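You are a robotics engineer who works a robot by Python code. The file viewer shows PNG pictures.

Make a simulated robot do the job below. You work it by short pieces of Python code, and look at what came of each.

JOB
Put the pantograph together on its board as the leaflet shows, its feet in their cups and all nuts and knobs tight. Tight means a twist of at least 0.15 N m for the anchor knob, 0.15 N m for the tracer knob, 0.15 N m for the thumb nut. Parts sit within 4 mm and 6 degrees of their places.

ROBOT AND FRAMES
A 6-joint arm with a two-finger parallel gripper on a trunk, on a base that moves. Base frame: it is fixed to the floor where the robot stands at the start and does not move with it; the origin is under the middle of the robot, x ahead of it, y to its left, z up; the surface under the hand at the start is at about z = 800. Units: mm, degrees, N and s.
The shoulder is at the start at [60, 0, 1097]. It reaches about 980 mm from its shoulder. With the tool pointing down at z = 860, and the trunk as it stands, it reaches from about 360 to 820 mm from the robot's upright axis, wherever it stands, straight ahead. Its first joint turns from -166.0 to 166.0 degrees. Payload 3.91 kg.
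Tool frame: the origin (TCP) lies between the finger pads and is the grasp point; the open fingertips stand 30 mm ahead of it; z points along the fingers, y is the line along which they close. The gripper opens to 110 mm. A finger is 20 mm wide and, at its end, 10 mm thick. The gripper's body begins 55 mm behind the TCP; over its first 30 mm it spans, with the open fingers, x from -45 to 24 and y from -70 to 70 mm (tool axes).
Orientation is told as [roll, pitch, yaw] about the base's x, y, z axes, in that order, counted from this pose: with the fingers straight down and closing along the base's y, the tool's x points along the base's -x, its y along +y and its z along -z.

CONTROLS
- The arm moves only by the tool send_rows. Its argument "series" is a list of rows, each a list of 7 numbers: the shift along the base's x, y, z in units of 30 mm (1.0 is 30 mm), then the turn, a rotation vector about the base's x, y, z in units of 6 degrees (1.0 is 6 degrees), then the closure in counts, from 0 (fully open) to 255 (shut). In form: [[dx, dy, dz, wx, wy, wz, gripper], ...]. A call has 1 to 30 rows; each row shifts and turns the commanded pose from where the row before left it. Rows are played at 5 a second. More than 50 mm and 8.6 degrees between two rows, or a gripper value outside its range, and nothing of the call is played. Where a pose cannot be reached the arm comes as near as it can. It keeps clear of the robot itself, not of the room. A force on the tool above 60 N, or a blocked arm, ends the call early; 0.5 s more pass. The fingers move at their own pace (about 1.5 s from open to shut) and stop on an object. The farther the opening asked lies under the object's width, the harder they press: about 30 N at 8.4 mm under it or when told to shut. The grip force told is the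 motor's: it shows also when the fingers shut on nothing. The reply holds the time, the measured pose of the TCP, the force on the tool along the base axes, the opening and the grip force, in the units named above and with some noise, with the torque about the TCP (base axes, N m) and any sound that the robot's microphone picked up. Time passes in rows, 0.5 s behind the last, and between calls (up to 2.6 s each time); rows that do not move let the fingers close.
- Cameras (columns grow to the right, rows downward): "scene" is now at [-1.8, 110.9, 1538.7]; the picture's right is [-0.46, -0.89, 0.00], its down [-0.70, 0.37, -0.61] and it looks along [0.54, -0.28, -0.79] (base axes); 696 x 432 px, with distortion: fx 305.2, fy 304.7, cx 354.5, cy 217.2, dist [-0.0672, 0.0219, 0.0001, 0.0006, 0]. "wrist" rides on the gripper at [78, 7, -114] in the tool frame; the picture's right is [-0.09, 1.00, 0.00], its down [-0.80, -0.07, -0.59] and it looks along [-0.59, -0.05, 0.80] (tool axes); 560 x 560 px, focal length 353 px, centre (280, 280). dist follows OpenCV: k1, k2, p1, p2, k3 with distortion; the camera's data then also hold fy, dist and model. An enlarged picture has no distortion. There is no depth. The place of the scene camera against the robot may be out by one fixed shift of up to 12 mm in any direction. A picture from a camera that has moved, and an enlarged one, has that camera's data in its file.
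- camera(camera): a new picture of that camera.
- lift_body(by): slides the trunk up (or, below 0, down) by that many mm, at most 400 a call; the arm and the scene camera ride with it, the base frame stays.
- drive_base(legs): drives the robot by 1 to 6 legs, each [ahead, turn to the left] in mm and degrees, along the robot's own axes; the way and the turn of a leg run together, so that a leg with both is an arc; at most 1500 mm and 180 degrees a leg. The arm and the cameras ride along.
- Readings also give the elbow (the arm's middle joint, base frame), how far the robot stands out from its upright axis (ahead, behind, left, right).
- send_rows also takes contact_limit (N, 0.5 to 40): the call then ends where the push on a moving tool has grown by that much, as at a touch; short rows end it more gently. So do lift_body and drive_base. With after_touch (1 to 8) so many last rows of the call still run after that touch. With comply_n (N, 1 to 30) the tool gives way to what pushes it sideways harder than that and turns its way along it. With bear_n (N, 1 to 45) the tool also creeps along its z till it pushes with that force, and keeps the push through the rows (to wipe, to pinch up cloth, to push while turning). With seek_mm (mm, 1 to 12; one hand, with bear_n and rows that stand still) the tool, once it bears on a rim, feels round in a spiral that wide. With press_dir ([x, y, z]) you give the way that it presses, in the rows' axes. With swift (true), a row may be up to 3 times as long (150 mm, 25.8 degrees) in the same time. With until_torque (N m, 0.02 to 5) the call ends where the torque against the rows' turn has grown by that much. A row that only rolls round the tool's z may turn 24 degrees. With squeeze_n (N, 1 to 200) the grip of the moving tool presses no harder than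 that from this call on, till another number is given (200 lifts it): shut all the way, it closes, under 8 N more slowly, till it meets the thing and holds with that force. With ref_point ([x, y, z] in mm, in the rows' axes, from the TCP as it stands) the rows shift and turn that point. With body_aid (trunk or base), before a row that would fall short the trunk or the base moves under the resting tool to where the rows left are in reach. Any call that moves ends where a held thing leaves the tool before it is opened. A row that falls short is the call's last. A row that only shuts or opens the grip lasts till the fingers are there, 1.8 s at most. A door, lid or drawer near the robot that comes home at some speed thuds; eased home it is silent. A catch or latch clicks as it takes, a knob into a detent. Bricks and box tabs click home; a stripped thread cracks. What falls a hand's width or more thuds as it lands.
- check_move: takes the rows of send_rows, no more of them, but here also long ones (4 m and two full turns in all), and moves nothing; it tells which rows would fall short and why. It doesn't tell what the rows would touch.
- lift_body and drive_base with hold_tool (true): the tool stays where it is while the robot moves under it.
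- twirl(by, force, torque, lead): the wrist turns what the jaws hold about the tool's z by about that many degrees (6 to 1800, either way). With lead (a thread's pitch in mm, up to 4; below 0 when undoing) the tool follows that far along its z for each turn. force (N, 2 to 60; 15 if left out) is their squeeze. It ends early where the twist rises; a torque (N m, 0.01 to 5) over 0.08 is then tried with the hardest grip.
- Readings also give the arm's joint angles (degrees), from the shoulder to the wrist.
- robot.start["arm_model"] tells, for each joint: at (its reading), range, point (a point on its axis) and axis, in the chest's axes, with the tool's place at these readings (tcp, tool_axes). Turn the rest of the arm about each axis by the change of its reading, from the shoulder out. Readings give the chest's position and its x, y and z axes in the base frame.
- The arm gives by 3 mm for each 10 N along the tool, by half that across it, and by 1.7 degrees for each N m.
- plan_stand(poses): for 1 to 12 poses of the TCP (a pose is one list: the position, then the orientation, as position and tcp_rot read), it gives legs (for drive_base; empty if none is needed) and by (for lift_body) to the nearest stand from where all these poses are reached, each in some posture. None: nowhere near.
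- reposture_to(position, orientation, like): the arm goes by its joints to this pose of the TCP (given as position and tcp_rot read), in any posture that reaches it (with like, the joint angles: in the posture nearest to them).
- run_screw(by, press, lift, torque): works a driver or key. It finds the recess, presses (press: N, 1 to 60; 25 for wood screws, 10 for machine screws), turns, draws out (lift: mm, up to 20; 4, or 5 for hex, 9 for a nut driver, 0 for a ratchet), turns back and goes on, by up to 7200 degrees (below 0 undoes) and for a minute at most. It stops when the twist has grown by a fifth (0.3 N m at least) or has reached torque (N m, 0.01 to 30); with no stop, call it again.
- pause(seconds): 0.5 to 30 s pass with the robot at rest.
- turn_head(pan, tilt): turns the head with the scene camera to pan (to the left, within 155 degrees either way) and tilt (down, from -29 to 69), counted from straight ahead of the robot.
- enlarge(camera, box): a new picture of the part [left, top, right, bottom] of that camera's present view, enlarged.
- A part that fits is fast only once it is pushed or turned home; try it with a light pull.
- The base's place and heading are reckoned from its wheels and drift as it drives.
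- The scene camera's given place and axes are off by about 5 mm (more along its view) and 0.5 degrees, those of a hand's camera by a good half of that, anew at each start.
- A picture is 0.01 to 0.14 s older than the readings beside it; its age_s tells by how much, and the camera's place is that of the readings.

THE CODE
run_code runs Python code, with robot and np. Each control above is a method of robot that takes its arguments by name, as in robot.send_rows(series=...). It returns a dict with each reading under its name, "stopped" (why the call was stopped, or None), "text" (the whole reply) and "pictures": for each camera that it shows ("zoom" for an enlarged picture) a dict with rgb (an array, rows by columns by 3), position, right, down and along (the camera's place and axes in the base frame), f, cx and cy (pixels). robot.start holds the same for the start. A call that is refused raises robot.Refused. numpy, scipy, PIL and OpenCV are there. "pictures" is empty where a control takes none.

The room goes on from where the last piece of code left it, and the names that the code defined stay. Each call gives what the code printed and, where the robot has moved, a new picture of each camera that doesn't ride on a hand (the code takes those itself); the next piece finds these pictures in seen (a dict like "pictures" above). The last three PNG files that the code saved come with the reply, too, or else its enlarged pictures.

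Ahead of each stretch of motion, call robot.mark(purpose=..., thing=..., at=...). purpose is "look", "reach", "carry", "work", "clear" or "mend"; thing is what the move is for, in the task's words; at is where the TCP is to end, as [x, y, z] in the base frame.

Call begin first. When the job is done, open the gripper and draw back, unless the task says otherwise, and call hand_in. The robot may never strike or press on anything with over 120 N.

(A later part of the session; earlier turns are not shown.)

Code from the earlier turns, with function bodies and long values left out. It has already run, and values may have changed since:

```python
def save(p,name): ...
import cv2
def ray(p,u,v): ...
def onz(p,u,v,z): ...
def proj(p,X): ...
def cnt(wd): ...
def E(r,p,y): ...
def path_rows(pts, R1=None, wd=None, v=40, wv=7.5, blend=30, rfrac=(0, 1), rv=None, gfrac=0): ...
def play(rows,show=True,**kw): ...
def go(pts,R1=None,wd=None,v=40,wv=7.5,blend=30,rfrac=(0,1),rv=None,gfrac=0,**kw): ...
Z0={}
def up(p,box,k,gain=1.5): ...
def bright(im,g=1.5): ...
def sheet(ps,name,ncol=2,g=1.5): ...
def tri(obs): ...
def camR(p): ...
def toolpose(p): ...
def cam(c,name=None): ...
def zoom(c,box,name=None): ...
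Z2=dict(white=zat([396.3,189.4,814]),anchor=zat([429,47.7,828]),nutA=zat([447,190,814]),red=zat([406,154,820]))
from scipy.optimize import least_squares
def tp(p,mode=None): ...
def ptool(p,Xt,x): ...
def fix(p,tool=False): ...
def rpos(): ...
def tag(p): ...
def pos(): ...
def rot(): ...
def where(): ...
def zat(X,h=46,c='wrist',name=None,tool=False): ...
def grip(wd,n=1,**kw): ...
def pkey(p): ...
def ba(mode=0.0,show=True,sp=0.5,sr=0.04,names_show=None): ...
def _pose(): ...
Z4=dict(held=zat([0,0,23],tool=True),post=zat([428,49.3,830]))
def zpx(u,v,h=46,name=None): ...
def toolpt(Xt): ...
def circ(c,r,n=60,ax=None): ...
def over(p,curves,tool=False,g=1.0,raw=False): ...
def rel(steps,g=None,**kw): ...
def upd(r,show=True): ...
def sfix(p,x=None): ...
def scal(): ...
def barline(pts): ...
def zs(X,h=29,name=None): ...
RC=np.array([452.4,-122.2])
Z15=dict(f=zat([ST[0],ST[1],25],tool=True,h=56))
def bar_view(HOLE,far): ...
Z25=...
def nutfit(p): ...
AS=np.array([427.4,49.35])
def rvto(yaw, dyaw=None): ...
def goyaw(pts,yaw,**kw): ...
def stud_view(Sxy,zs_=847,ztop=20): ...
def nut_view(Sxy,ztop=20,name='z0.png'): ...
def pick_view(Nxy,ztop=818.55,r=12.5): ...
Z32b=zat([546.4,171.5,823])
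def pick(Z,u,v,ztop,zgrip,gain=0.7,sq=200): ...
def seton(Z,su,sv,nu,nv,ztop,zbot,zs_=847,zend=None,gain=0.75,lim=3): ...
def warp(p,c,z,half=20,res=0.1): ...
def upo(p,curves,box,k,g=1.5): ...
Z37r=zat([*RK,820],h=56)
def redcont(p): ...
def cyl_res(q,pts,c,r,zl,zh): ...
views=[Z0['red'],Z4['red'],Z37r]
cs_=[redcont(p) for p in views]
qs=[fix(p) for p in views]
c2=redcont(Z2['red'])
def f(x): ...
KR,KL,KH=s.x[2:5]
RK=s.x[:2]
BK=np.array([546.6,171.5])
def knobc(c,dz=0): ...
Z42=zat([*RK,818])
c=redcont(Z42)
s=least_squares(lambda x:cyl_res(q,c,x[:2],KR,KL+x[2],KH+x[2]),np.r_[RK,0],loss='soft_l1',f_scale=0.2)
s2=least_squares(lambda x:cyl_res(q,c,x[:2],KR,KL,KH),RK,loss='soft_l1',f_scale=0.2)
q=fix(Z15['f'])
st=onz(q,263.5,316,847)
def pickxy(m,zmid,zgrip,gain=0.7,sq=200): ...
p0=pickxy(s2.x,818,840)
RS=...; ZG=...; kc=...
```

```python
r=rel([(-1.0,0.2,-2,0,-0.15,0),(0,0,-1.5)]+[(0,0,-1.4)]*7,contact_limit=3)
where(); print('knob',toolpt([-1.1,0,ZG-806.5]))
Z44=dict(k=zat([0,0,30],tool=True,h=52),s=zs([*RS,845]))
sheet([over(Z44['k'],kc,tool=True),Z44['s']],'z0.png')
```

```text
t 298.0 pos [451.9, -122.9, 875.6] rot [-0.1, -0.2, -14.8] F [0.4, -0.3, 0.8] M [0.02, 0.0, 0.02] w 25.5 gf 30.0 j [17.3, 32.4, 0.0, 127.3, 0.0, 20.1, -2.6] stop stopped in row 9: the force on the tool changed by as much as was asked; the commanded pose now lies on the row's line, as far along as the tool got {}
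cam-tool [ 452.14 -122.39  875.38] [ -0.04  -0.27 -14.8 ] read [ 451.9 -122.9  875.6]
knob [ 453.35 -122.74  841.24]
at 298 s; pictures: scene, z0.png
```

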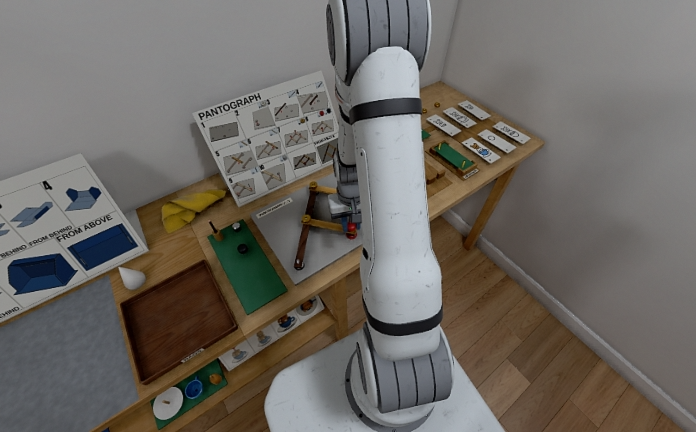

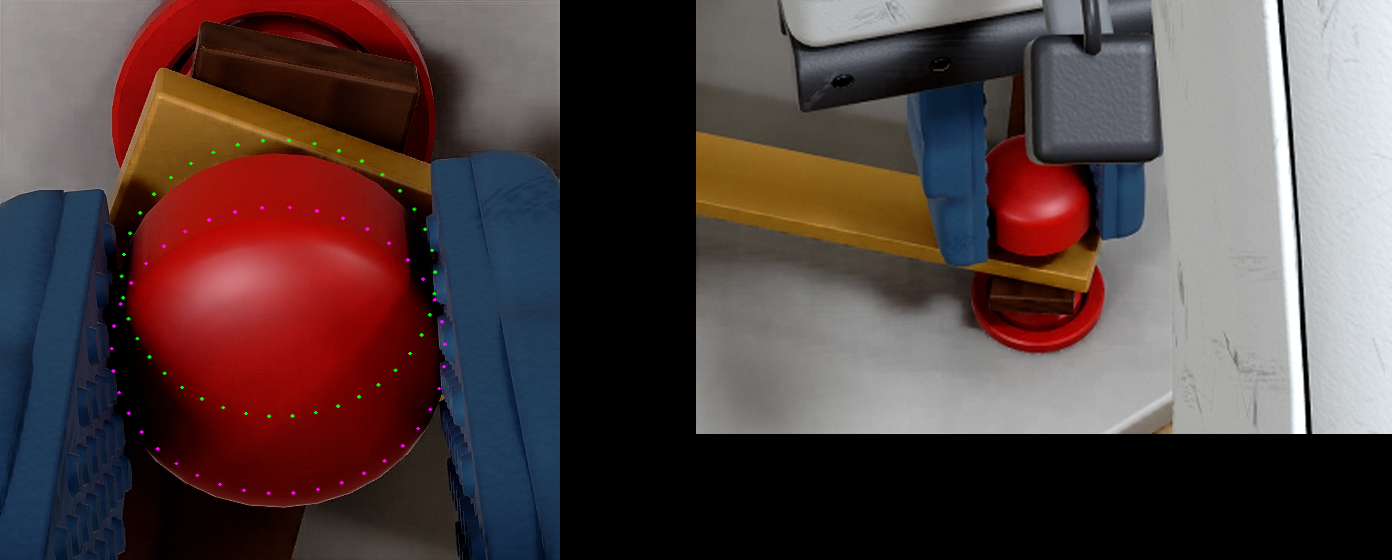

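```python
robot.mark(purpose='work',thing='tracer knob',at=[452.3,-122.5,872])
r=robot.twirl(by=1800,force=15,torque=0.24,lead=1.0); upd(r); print(r['text'].split('head pan')[1])
where()
Z45=dict(k=zat([0,0,30],tool=True,h=52),s=zs([*RS,845]))
sheet([over(Z45['k'],knobc(RS,837.3-806.5)),Z45['s']],'z0.png')
```

```text
t 351.5 pos [451.6, -121.9, 870.3] rot [0.0, 0.2, 69.3] F [2.2, 1.0, -0.2] M [0.02, 0.02, -0.01] w 40.6 gf 0.0 j [17.2, 33.0, 0.0, 127.1, -0.7, 20.0, -85.9] stop the twist at the wrist rose to the torque asked for {'mean force': [0.33, -0.57, 0.34], 'fingers rolled': 1090.0, 'strokes': 10}
, tilt: [-27.7, 52.4]
fingers rolled: 1090.0
strokes: 10
stopped: the twist at the wrist rose to the torque asked for
cam-tool [ 451.96 -121.24  871.12] [ 0.15  0.16 69.21] read [ 451.6 -121.9  870.3]
at 352 s; pictures: scene, z0.png
```

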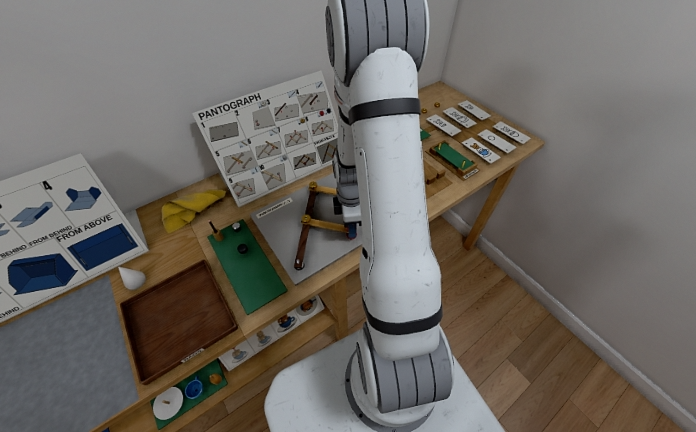

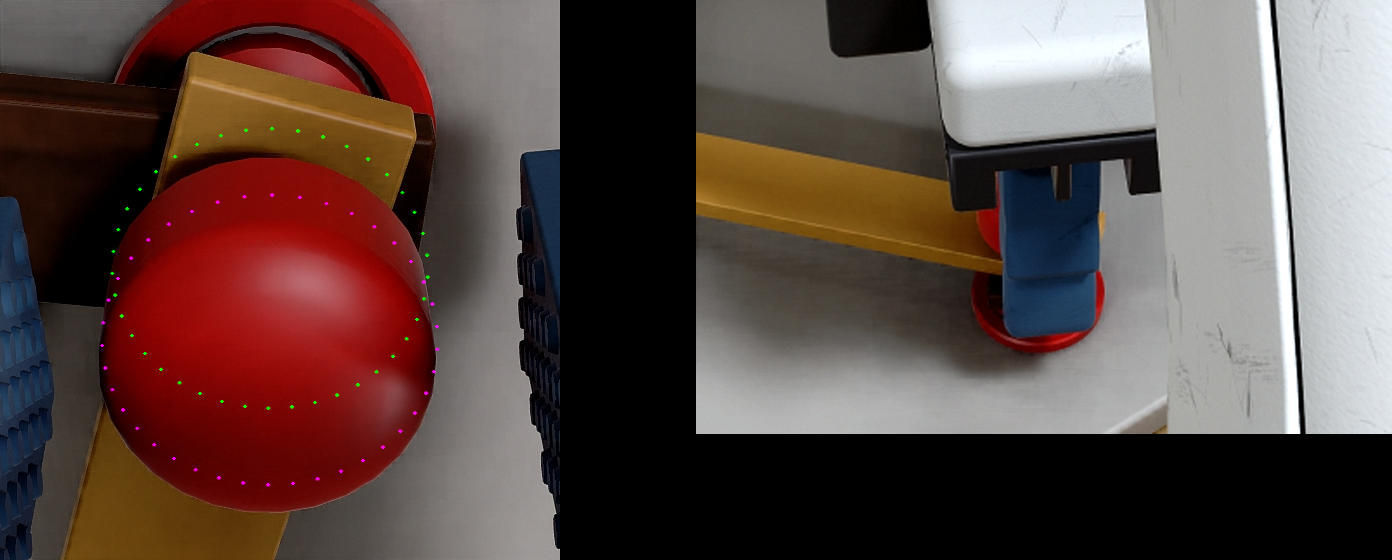

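```python
robot.mark(purpose='reach',thing='anchor knob',at=[546.6,171.5,840])
p0=pos()
goyaw([[p0[0],p0[1],915],[*BK,905],[*BK,862]],25,wd=40.6,v=38,blend=26,rfrac=(0.12,0.9))
where()
Z46=zat([*BK,818])
sheet([cam('wrist'),over(Z46,knobc(BK)),zs([*RS,835]),zs([477,-293,840])],'z0.png')
```

```text
t 354.4 pos [546.9, 169.5, 862.2] rot [0.1, 0.0, 25.2] F [0.7, -0.1, -1.0] M [-0.03, 0.01, 0.01] w 40.6 gf 0.1 j [-19.3, 42.3, 0.0, 107.5, 0.1, 30.3, -6.0] stop None {}
cam-tool [546.94 171.1  861.98] [-0.04 -0.04 25.24] read [546.9 169.5 862.2]
at 354 s; pictures: scene, z0.png
```

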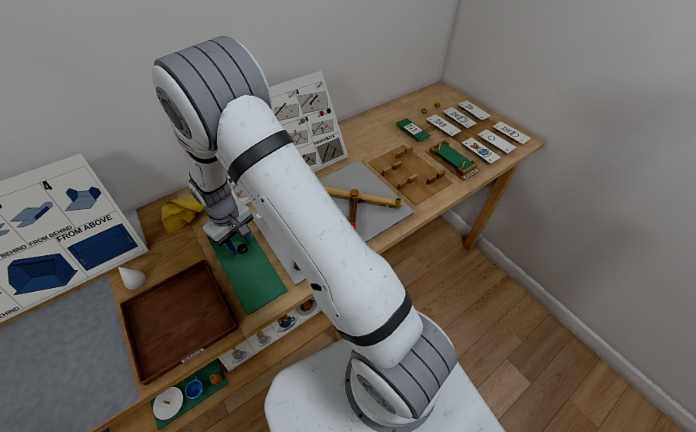

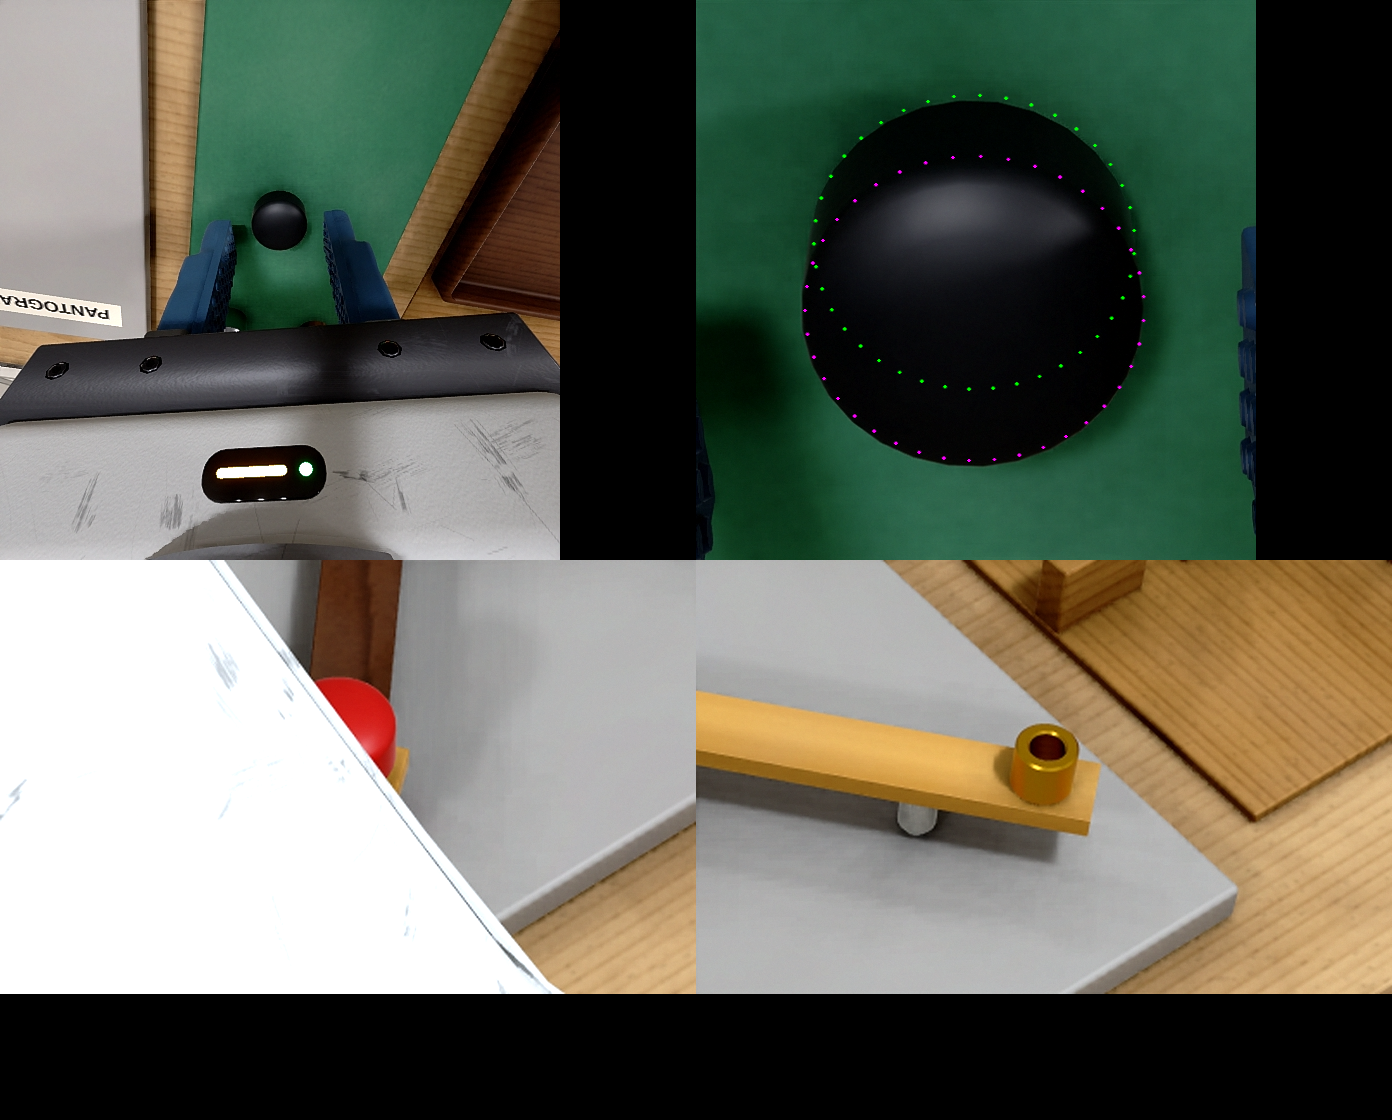

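```python
S46=zs([477,-293,840])
uv=proj(fix(Z46),[*BK,818])+[-2,5]; m=onz(fix(Z46),*uv,818)[:2]
p0=pickxy(m,818,840.3)
if p0 is not None:
    ZG=p0[2]
    robot.mark(purpose='carry',thing='anchor knob',at=[427.4,49.3,869])
    goyaw([[p0[0],p0[1],898],[*AS,898],[*AS,881]],10,v=32,blend=20,rfrac=(0.1,0.9))
    where()
    Z47=dict(k=zat([0,0,30],tool=True,h=52),b=zat([8,0,55],tool=True),s=zs([*AS,845]))
    kc=[circ([0,0,ZG-KL],KR,n=40),circ([0,0,ZG-KH],KR,n=40)]
    disc=[circ([*AS,815],14),circ([*AS,812],14)]
    sheet([over(Z47['k'],kc,tool=True),over(Z47['b'],disc),Z47['s'],over(Z4['post'],[c+onz(fix(Z4['post']),272.5,208,815.8)-[*AS,815.8] for c in disc])],'z0.png')
```

```text
d [0.11 0.4 ]
t 355.9 pos [548.3, 172.4, 841.5] rot [0.1, 0.1, 25.2] F [-0.1, 0.4, 0.2] M [0.0, -0.02, -0.03] w 40.6 gf 0.0 j [-19.3, 44.8, 0.0, 107.1, 0.1, 28.2, -6.0] stop None {}
t 356.6 pos [548.4, 172.5, 841.3] rot [0.1, 0.1, 25.2] F [1.3, -0.5, 0.2] M [-0.01, 0.02, 0.0] w 25.3 gf 30.0 j [-19.3, 44.9, 0.0, 107.0, 0.1, 28.2, -6.0] stop None {'mean force': [0.01, 0.31, 0.24]}
cam-tool [548.05 172.67 840.75] [-0.03 -0.04 25.21] read [548.4 172.5 841.3]
t 358.9 pos [425.7, 46.4, 880.6] rot [0.1, 0.2, 9.9] F [-1.1, -0.3, -0.3] M [0.02, -0.04, -0.02] w 25.2 gf 29.5 j [-7.2, 29.0, 0.0, 134.1, 0.4, 17.1, -3.1] stop None {}
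cam-tool [426.42  47.55 880.01] [0.16 0.28 9.86] read [425.7  46.4 880.6]
at 359 s; pictures: scene, z0.png
```

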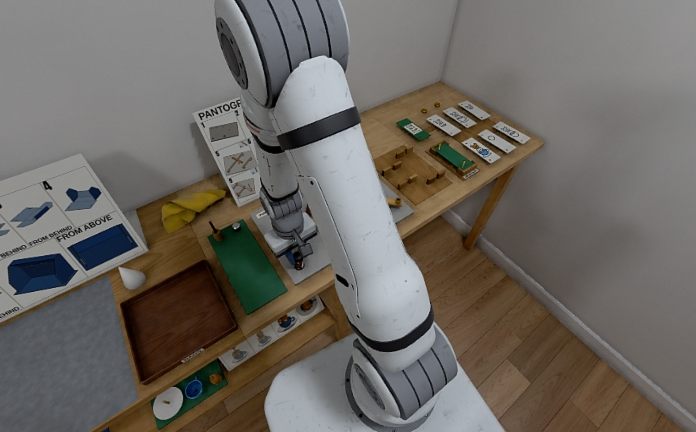

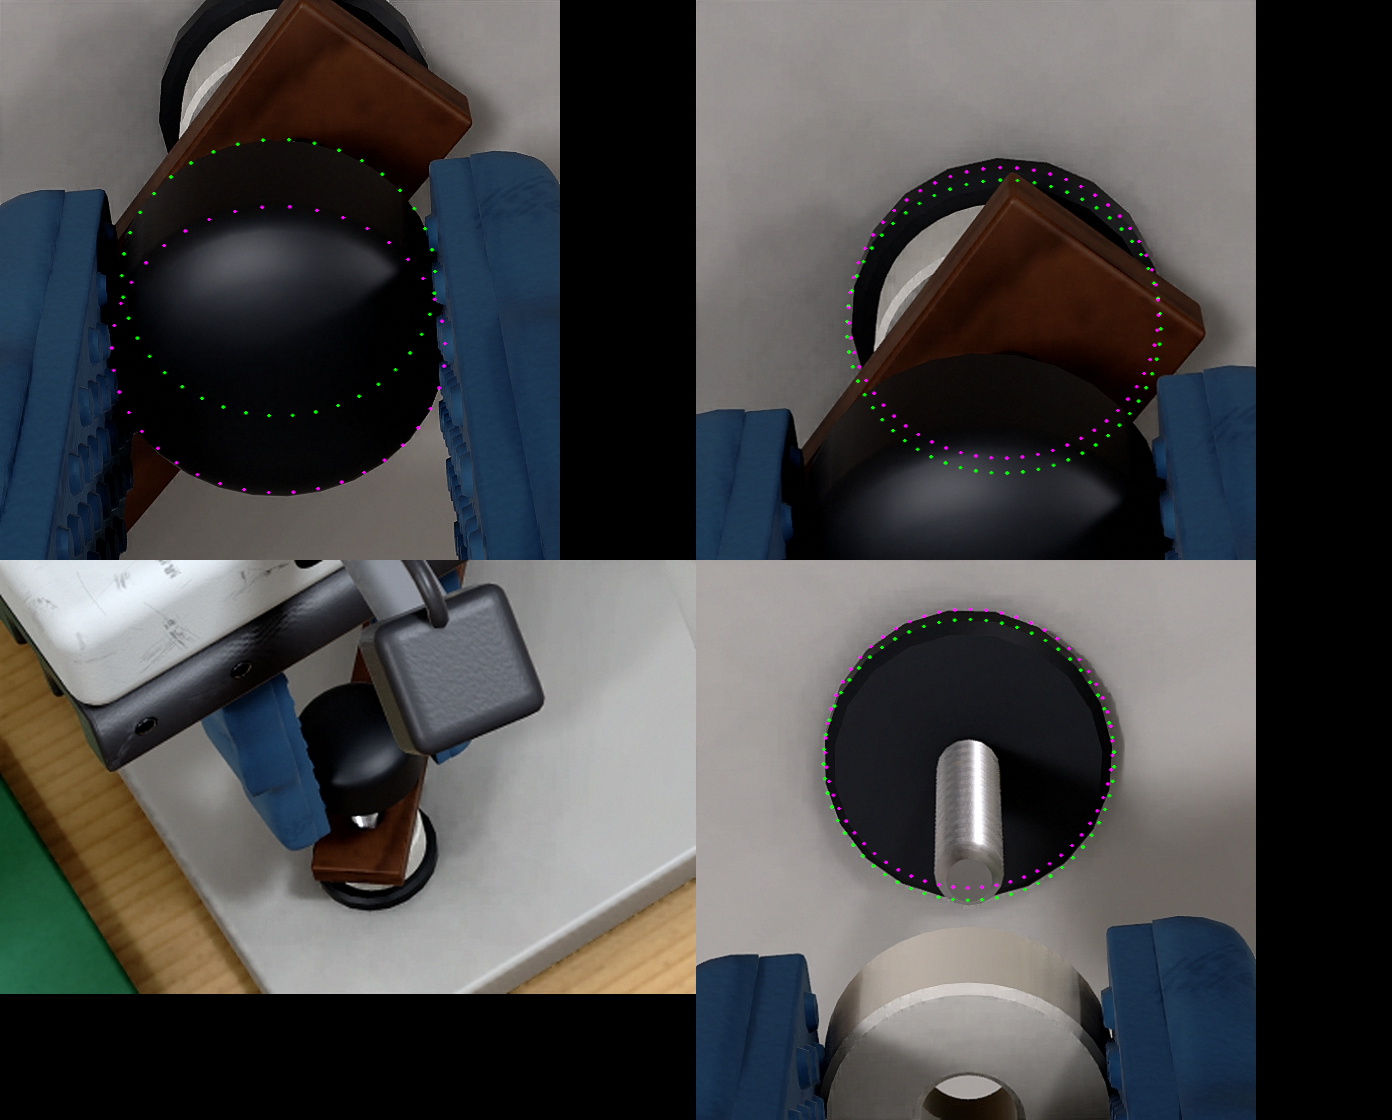

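```python
r=rel([(-0.1,1.5,-1.5),(0,0,-1.5)]+[(0,0,-1.4)]*7,contact_limit=3)
where(); print('knob',toolpt([-0.1,0,ZG-806.5]))
Z48=dict(k=zat([0,0,30],tool=True,h=52),b=zat([8,0,50],tool=True),s=zs([*AS,845]))
sheet([over(Z48['k'],kc,tool=True),over(Z48['b'],disc),Z48['s']],'z0.png')
```

```text
t 360.5 pos [427.0, 49.2, 874.7] rot [0.1, 0.2, 9.9] F [0.4, 0.5, 0.4] M [-0.02, -0.03, -0.01] w 25.2 gf 30.4 j [-7.5, 29.8, 0.0, 134.0, 0.4, 16.4, -2.8] stop stopped in row 6: the force on the tool changed by as much as was asked; the commanded pose now lies on the row's line, as far along as the tool got {}
cam-tool [427.07  49.71 874.73] [0.2  0.17 9.93] read [427.   49.2 874.7]
knob [427.05  49.83 840.48]
at 361 s; pictures: scene, z0.png
```

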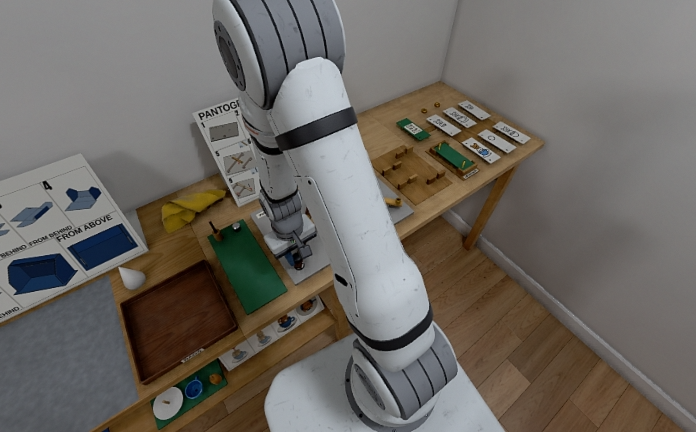

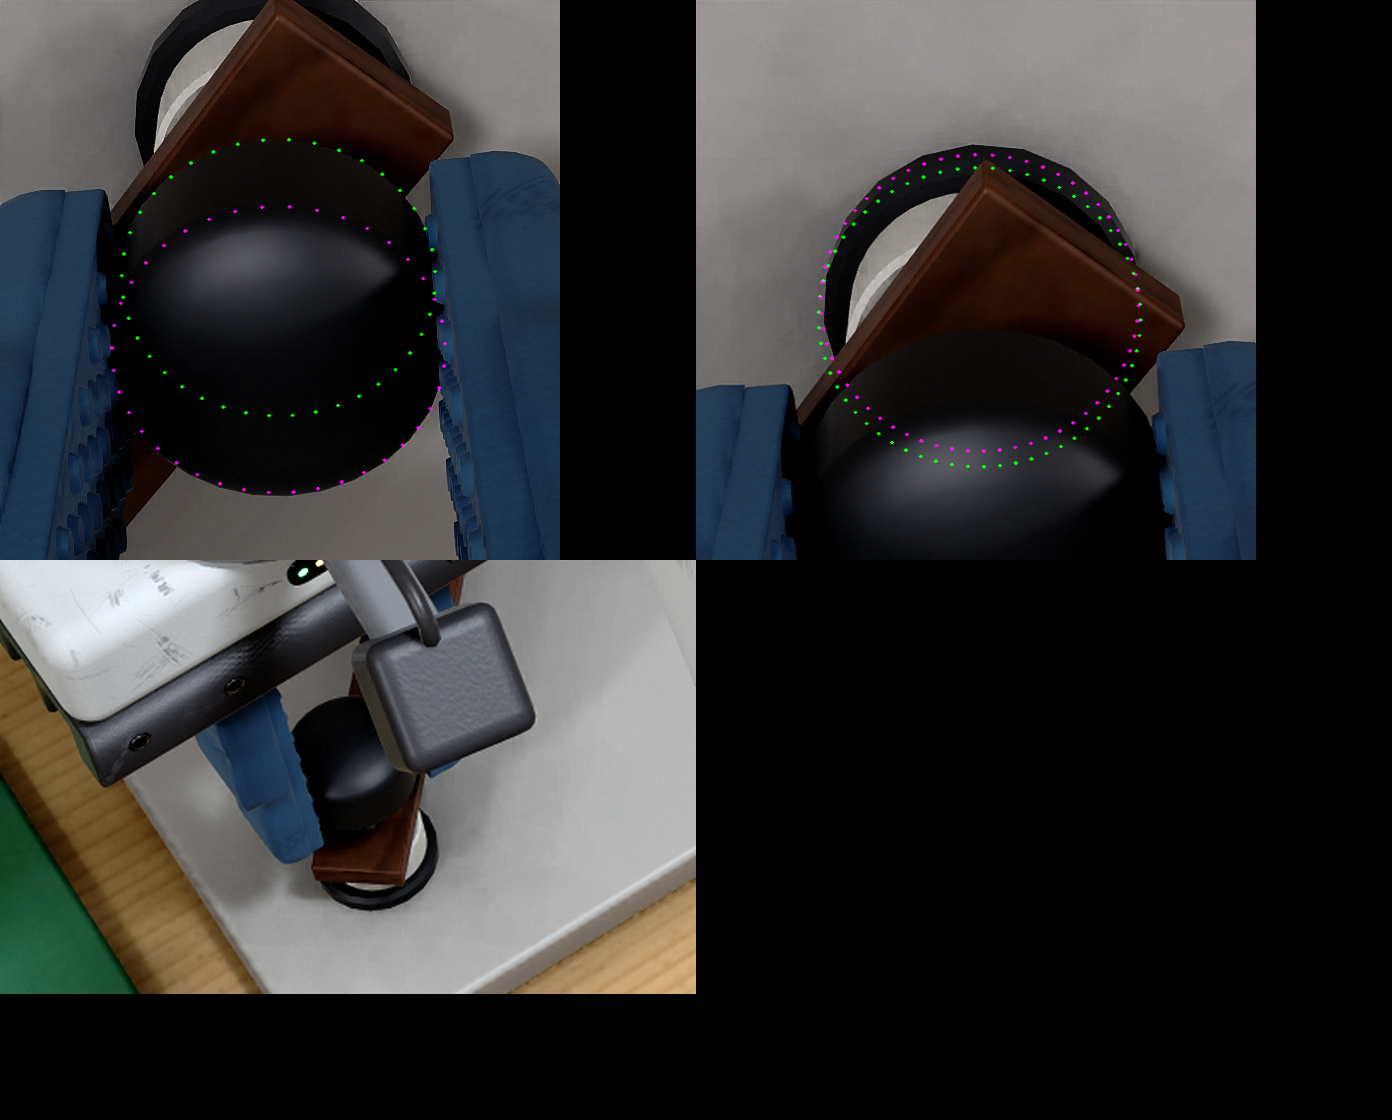

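```python
r=rel([(-0.7,-0.45,0),(0,0,-0.7)]+[(0,0,-1.3)]*5,contact_limit=4)
where(); print('knob',toolpt([-0.1,0,ZG-806.5]))
Z49=dict(k=zat([0,0,30],tool=True,h=52),b=zat([8,0,50],tool=True),s=zs([*AS,845]))
sheet([over(Z49['k'],kc,tool=True),over(Z49['b'],disc),Z49['s']],'z0.png')
```

```text
t 361.8 pos [425.3, 48.7, 875.8] rot [0.1, 0.2, 9.9] F [0.6, 0.0, 1.0] M [-0.01, -0.01, 0.0] w 25.2 gf 30.0 j [-7.5, 29.6, 0.0, 134.2, 0.4, 16.4, -2.9] stop stopped in row 4: the force on the tool changed by as much as was asked; the commanded pose now lies on the row's line, as far along as the tool got {}
cam-tool [425.7   49.55 876.18] [0.18 0.21 9.91] read [425.3  48.7 875.8]
knob [425.66  49.65 841.93]
at 362 s; pictures: scene, z0.png
```

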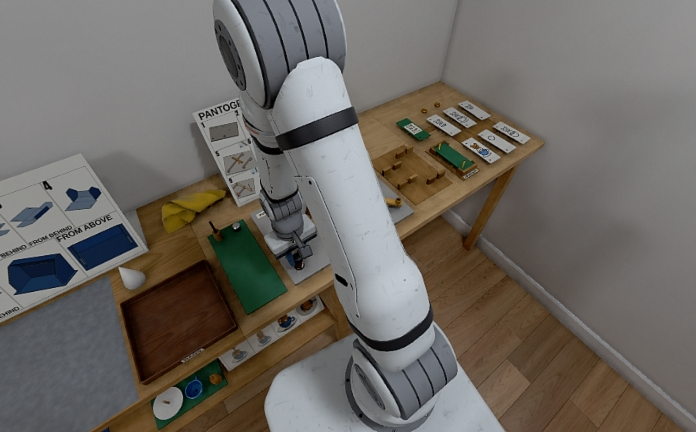

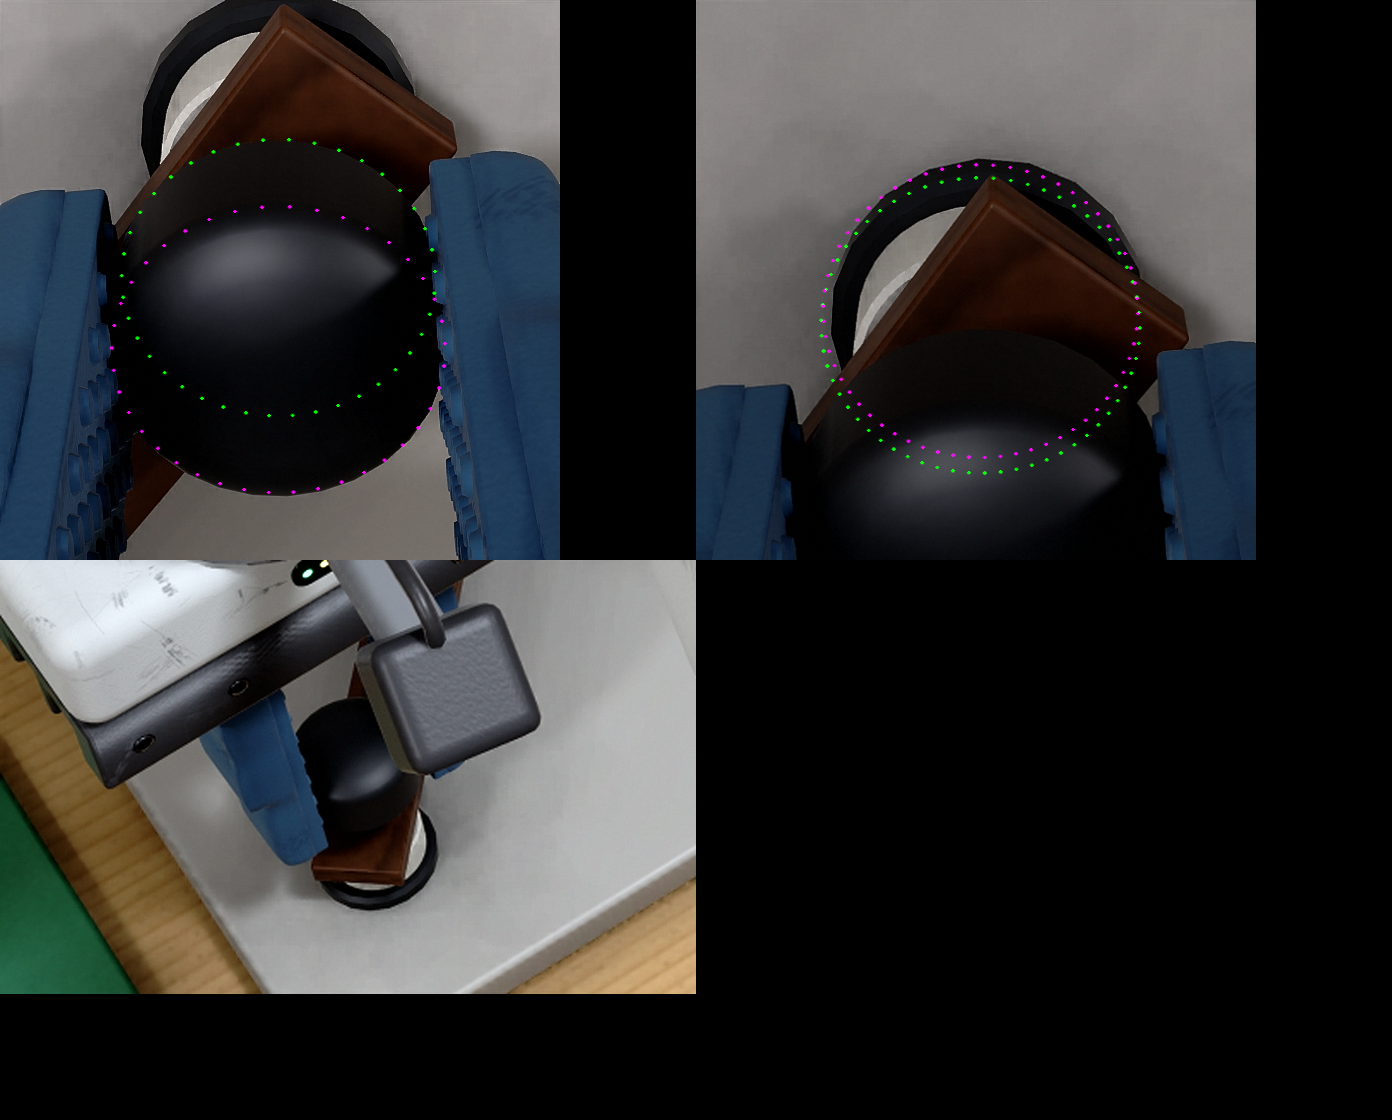

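```python
r=play([[0,0,0,0,0,0,255]]*2,bear_n=4,seek_mm=2.5); print(r['text'].split('head pan')[1])
where(); print('knob',toolpt([-0.1,0,ZG-806.5]))
Z50=dict(k=zat([0,0,30],tool=True,h=52),b=zat([8,0,50],tool=True),s=zs([*AS,845]))
sheet([over(Z50['k'],kc,tool=True),over(Z50['b'],disc),Z50['s']],'z0.png')
```

```text
t 365.9 pos [428.0, 50.3, 870.3] rot [0.1, 0.0, 9.9] F [-1.0, 0.2, 0.5] M [0.05, 0.03, -0.02] w 25.2 gf 29.9 j [-7.5, 30.8, 0.0, 133.9, 0.3, 15.3, -2.7] stop stopped in row 2: it sank and bears again, or is held from two sides; the commanded pose is now the measured one {'mean force': [0.28, 0.42, 2.55], 'the tool went since the first touch': [2.0, 0.6, -6.9]}
, tilt: [-27.7, 52.4]
stopped in row 2: it sank and bears again, or is held from two sides; the commanded pose is now the measured one
cam-tool [427.97  50.51 869.65] [ 0.1  -0.08  9.82] read [428.   50.3 870.3]
knob [428.1   50.59 835.4 ]
at 366 s; pictures: scene, z0.png
```

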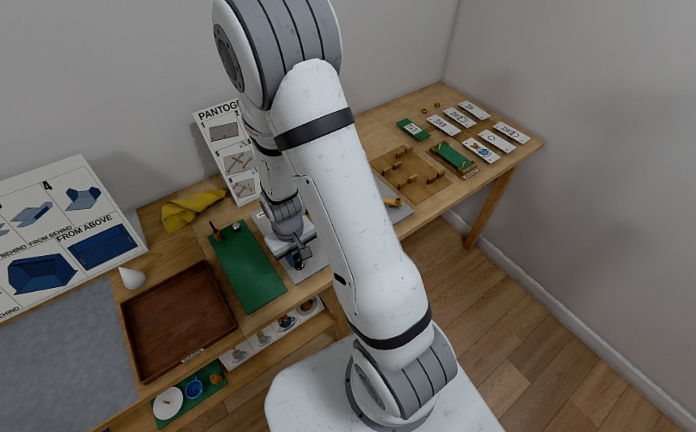

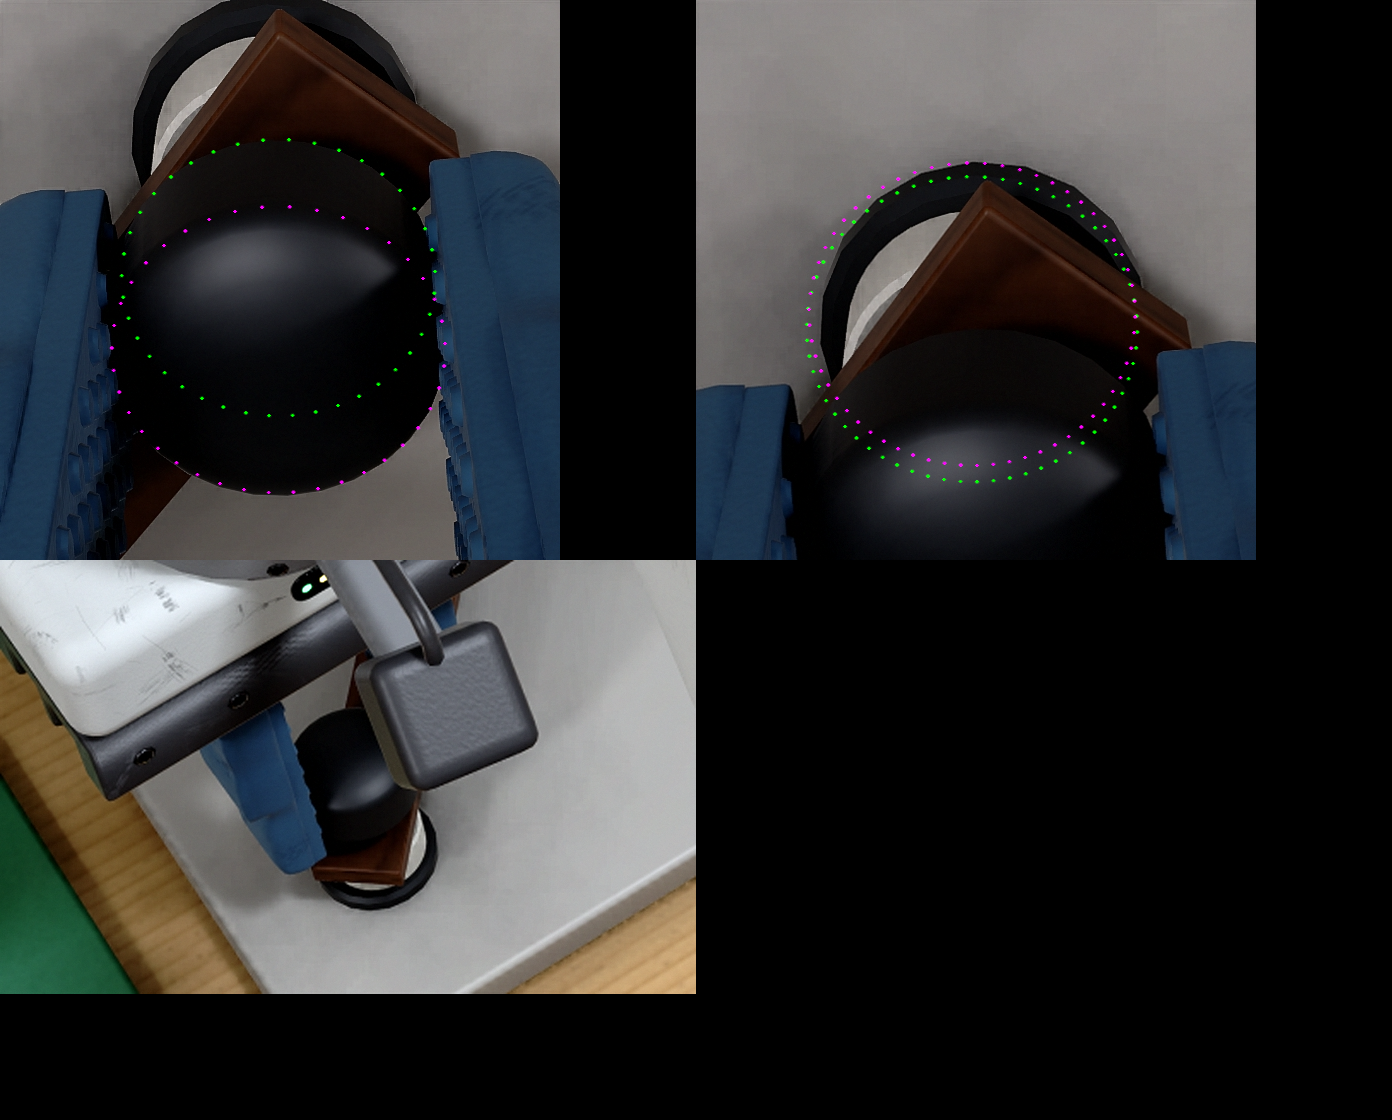

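```python
robot.mark(purpose='work',thing='anchor knob',at=[427.6,49.8,866.5])
r=robot.twirl(by=1800,force=15,torque=0.24,lead=1.0); upd(r); print(r['text'].split('head pan')[1])
where()
Z51=dict(k=zat([0,0,30],tool=True,h=52),s=zs([*AS,845]))
sheet([over(Z51['k'],knobc(AS,832.3-806.5)),Z51['s']],'z0.png')
# pencil geometry from the earlier close view
q=fix(Z25['p']); V=np.array([onz(q,*uv,890.3) for uv in [(239,141),(327,134),(365,196),(333,266),(245,272),(208,210)]]); c=V.mean(0)
print(c,[ (round(np.linalg.norm((v-c)[:2]),2),round(np.degrees(np.arctan2(*(v-c)[1::-1])),1)) for v in V])
q=fix(Z25['h']); print('holder hole',np.linalg.norm(onz(q,203,196,839.6)-onz(q,378,192,839.6)),'pencil at holder',onz(q,225,150,833),onz(q,346,150,833))
q=sfix(S46); print('socket',[onz(q,351,186,z) for z in (847,849,851)],np.linalg.norm(onz(q,334,186,849)-onz(q,369,186,849)),np.linalg.norm(onz(q,319,186,849)-onz(q,383,186,849)),'base',onz(q,347,221,837))
```

```text
t 415.5 pos [428.5, 49.7, 865.0] rot [0.2, -0.2, 51.7] F [0.2, 0.3, 0.4] M [0.0, 0.0, 0.0] w 39.8 gf 0.0 j [-7.5, 31.3, 0.0, 134.0, 0.8, 14.7, -45.1] stop the twist at the wrist rose to the torque asked for {'mean force': [-0.17, 0.06, 0.4], 'fingers rolled': 1098.0, 'strokes': 9}
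, tilt: [-27.7, 52.4]
fingers rolled: 1098.0
strokes: 9
stopped: the twist at the wrist rose to the torque asked for
cam-tool [428.16  50.01 865.64] [ 0.1  -0.22 51.72] read [428.5  49.7 865. ]
[622.3  224.14 890.3 ] [(np.float64(3.44), np.float64(69.6)), (np.float64(3.44), np.float64(5.5)), (np.float64(3.33), np.float64(-51.1)), (np.float64(3.53), np.float64(-110.1)), (np.float64(3.51), np.float64(-175.4)), (np.float64(3.31), np.float64(127.4))]
holder hole 10.706327506467488 pencil at holder [621.04 228.1  833.  ] [625.2  221.65 833.  ]
socket [array([ 480.41, -296.44,  847.  ]), array([ 479.04, -295.29,  849.  ]), array([ 477.67, -294.13,  851.  ])] 8.818245520016253 16.124776918357608 base [ 477.77 -294.92  837.  ]
at 416 s; pictures: scene, z0.png
```

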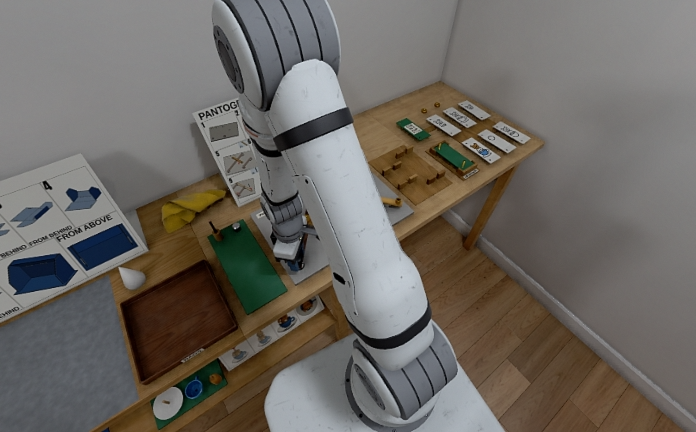

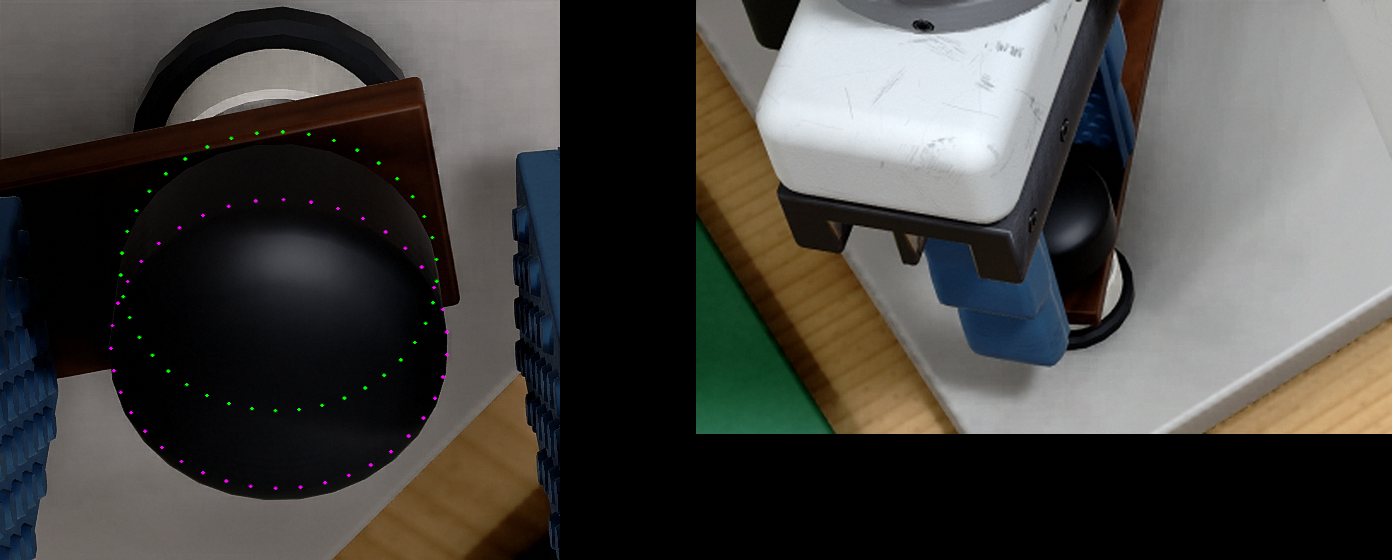

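```python
PC=np.array([622.5,223.6])
robot.mark(purpose='reach',thing='pencil',at=[622.5,223.6,889])
p0=pos()
goyaw([[p0[0],p0[1],925],[*PC,955],[*PC,912]],7.7,wd=24,gfrac=0.25,v=38,blend=28,rfrac=(0.14,0.85))
where()
Z52=dict(t=zat([*PC,890.3]),h=zat([*PC,845]),w=zat([630.3,168.1,822]))
sheet([cam('wrist'),over(Z52['t'],[circ([*PC,890.3],3.4,n=18)]),over(Z52['h'],[circ([*PC,839.6],5.3,n=24),circ([*PC,839.6],3.8,n=24)]),over(Z52['w'],[circ([630.3,168.1,825],9.5)])],'z0.png')
```

```text
t 418.1 pos [621.7, 223.2, 913.8] rot [0.2, 0.1, 7.9] F [0.0, -0.3, -0.1] M [0.0, -0.01, -0.01] w 24.3 gf 0.0 j [-21.6, 45.7, 0.0, 88.5, 0.3, 45.8, 13.4] stop None {}
cam-tool [622.15 223.43 912.92] [0.17 0.03 8.  ] read [621.7 223.2 913.8]
at 418 s; pictures: scene, z0.png
```

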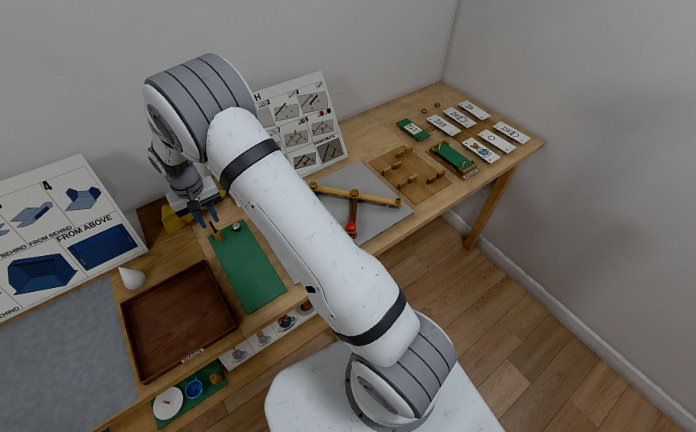

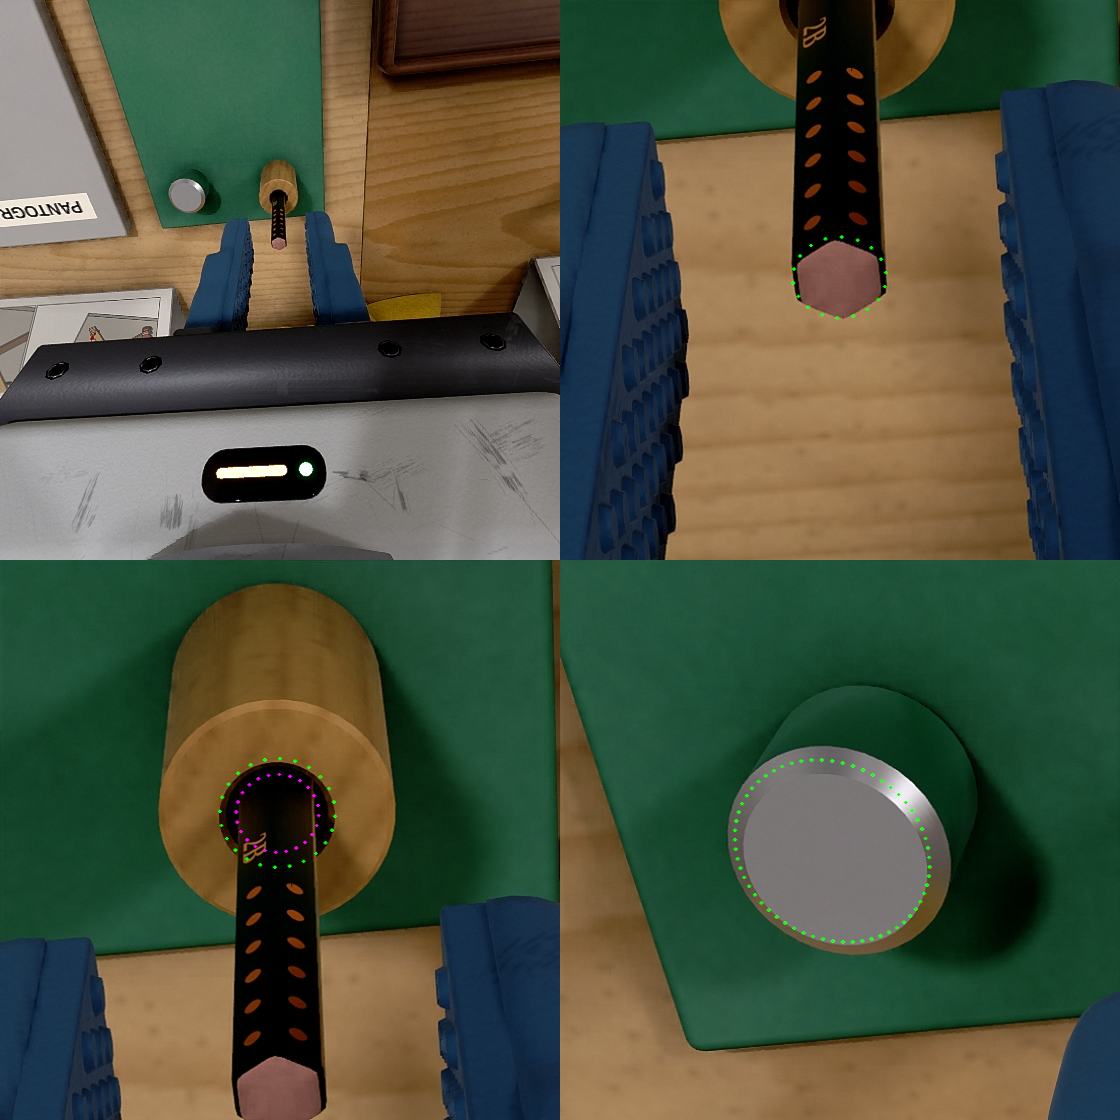

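```python
p0=pickxy(PC+[0.1,-0.1],875,890,sq=22)
if p0 is not None:
    ZG=p0[2]; SK=np.array([477.7,-294.3])
    g52=zat([0,0,25],tool=True,h=60)
    robot.mark(purpose='carry',thing='pencil',at=[477.7,-294.3,895])
    goyaw([[p0[0],p0[1],965],[*SK,965],[*SK,944]],7.9,v=34,blend=20,rfrac=(0.15,0.9))
    where()
    Z53=dict(p=zat([0,0,25],tool=True,h=60),t=zat([0,0,85],tool=True),s=zs([*SK,860]))
    sheet([g52,Z53['p'],over(Z53['t'],[circ([*SK,851],8),circ([*SK,851],4.4,n=24)]),Z53['s']],'z0.png')
```

```text
d [0.47 0.03]
t 419.5 pos [622.5, 222.4, 890.4] rot [0.2, 0.0, 8.0] F [0.2, -0.5, -0.1] M [0.02, -0.02, 0.05] w 24.3 gf 0.2 j [-21.5, 47.9, 0.0, 88.5, 0.3, 43.6, 13.2] stop None {}
t 420.7 pos [622.3, 222.4, 891.9] rot [0.2, 0.0, 8.0] F [0.6, 0.4, 0.9] M [0.0, -0.01, 0.0] w 6.1 gf 25.9 j [-21.5, 47.8, 0.0, 88.6, 0.3, 43.6, 13.2] stop None {'mean force': [-0.11, -0.14, 0.63]}
cam-tool [621.8  222.31 891.71] [0.24 0.05 7.99] read [622.3 222.4 891.9]
t 425.2 pos [478.3, -293.1, 941.9] rot [-0.2, -0.1, 7.6] F [0.7, 0.1, -0.4] M [0.01, 0.02, 0.01] w 6.0 gf 26.4 j [35.0, 33.0, 0.0, 108.3, -0.2, 38.4, -42.5] stop None {}
cam-tool [ 478.17 -292.48  941.57] [-0.22 -0.27  7.56] read [ 478.3 -293.1  941.9]
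at 425 s; pictures: scene, z0.png
```

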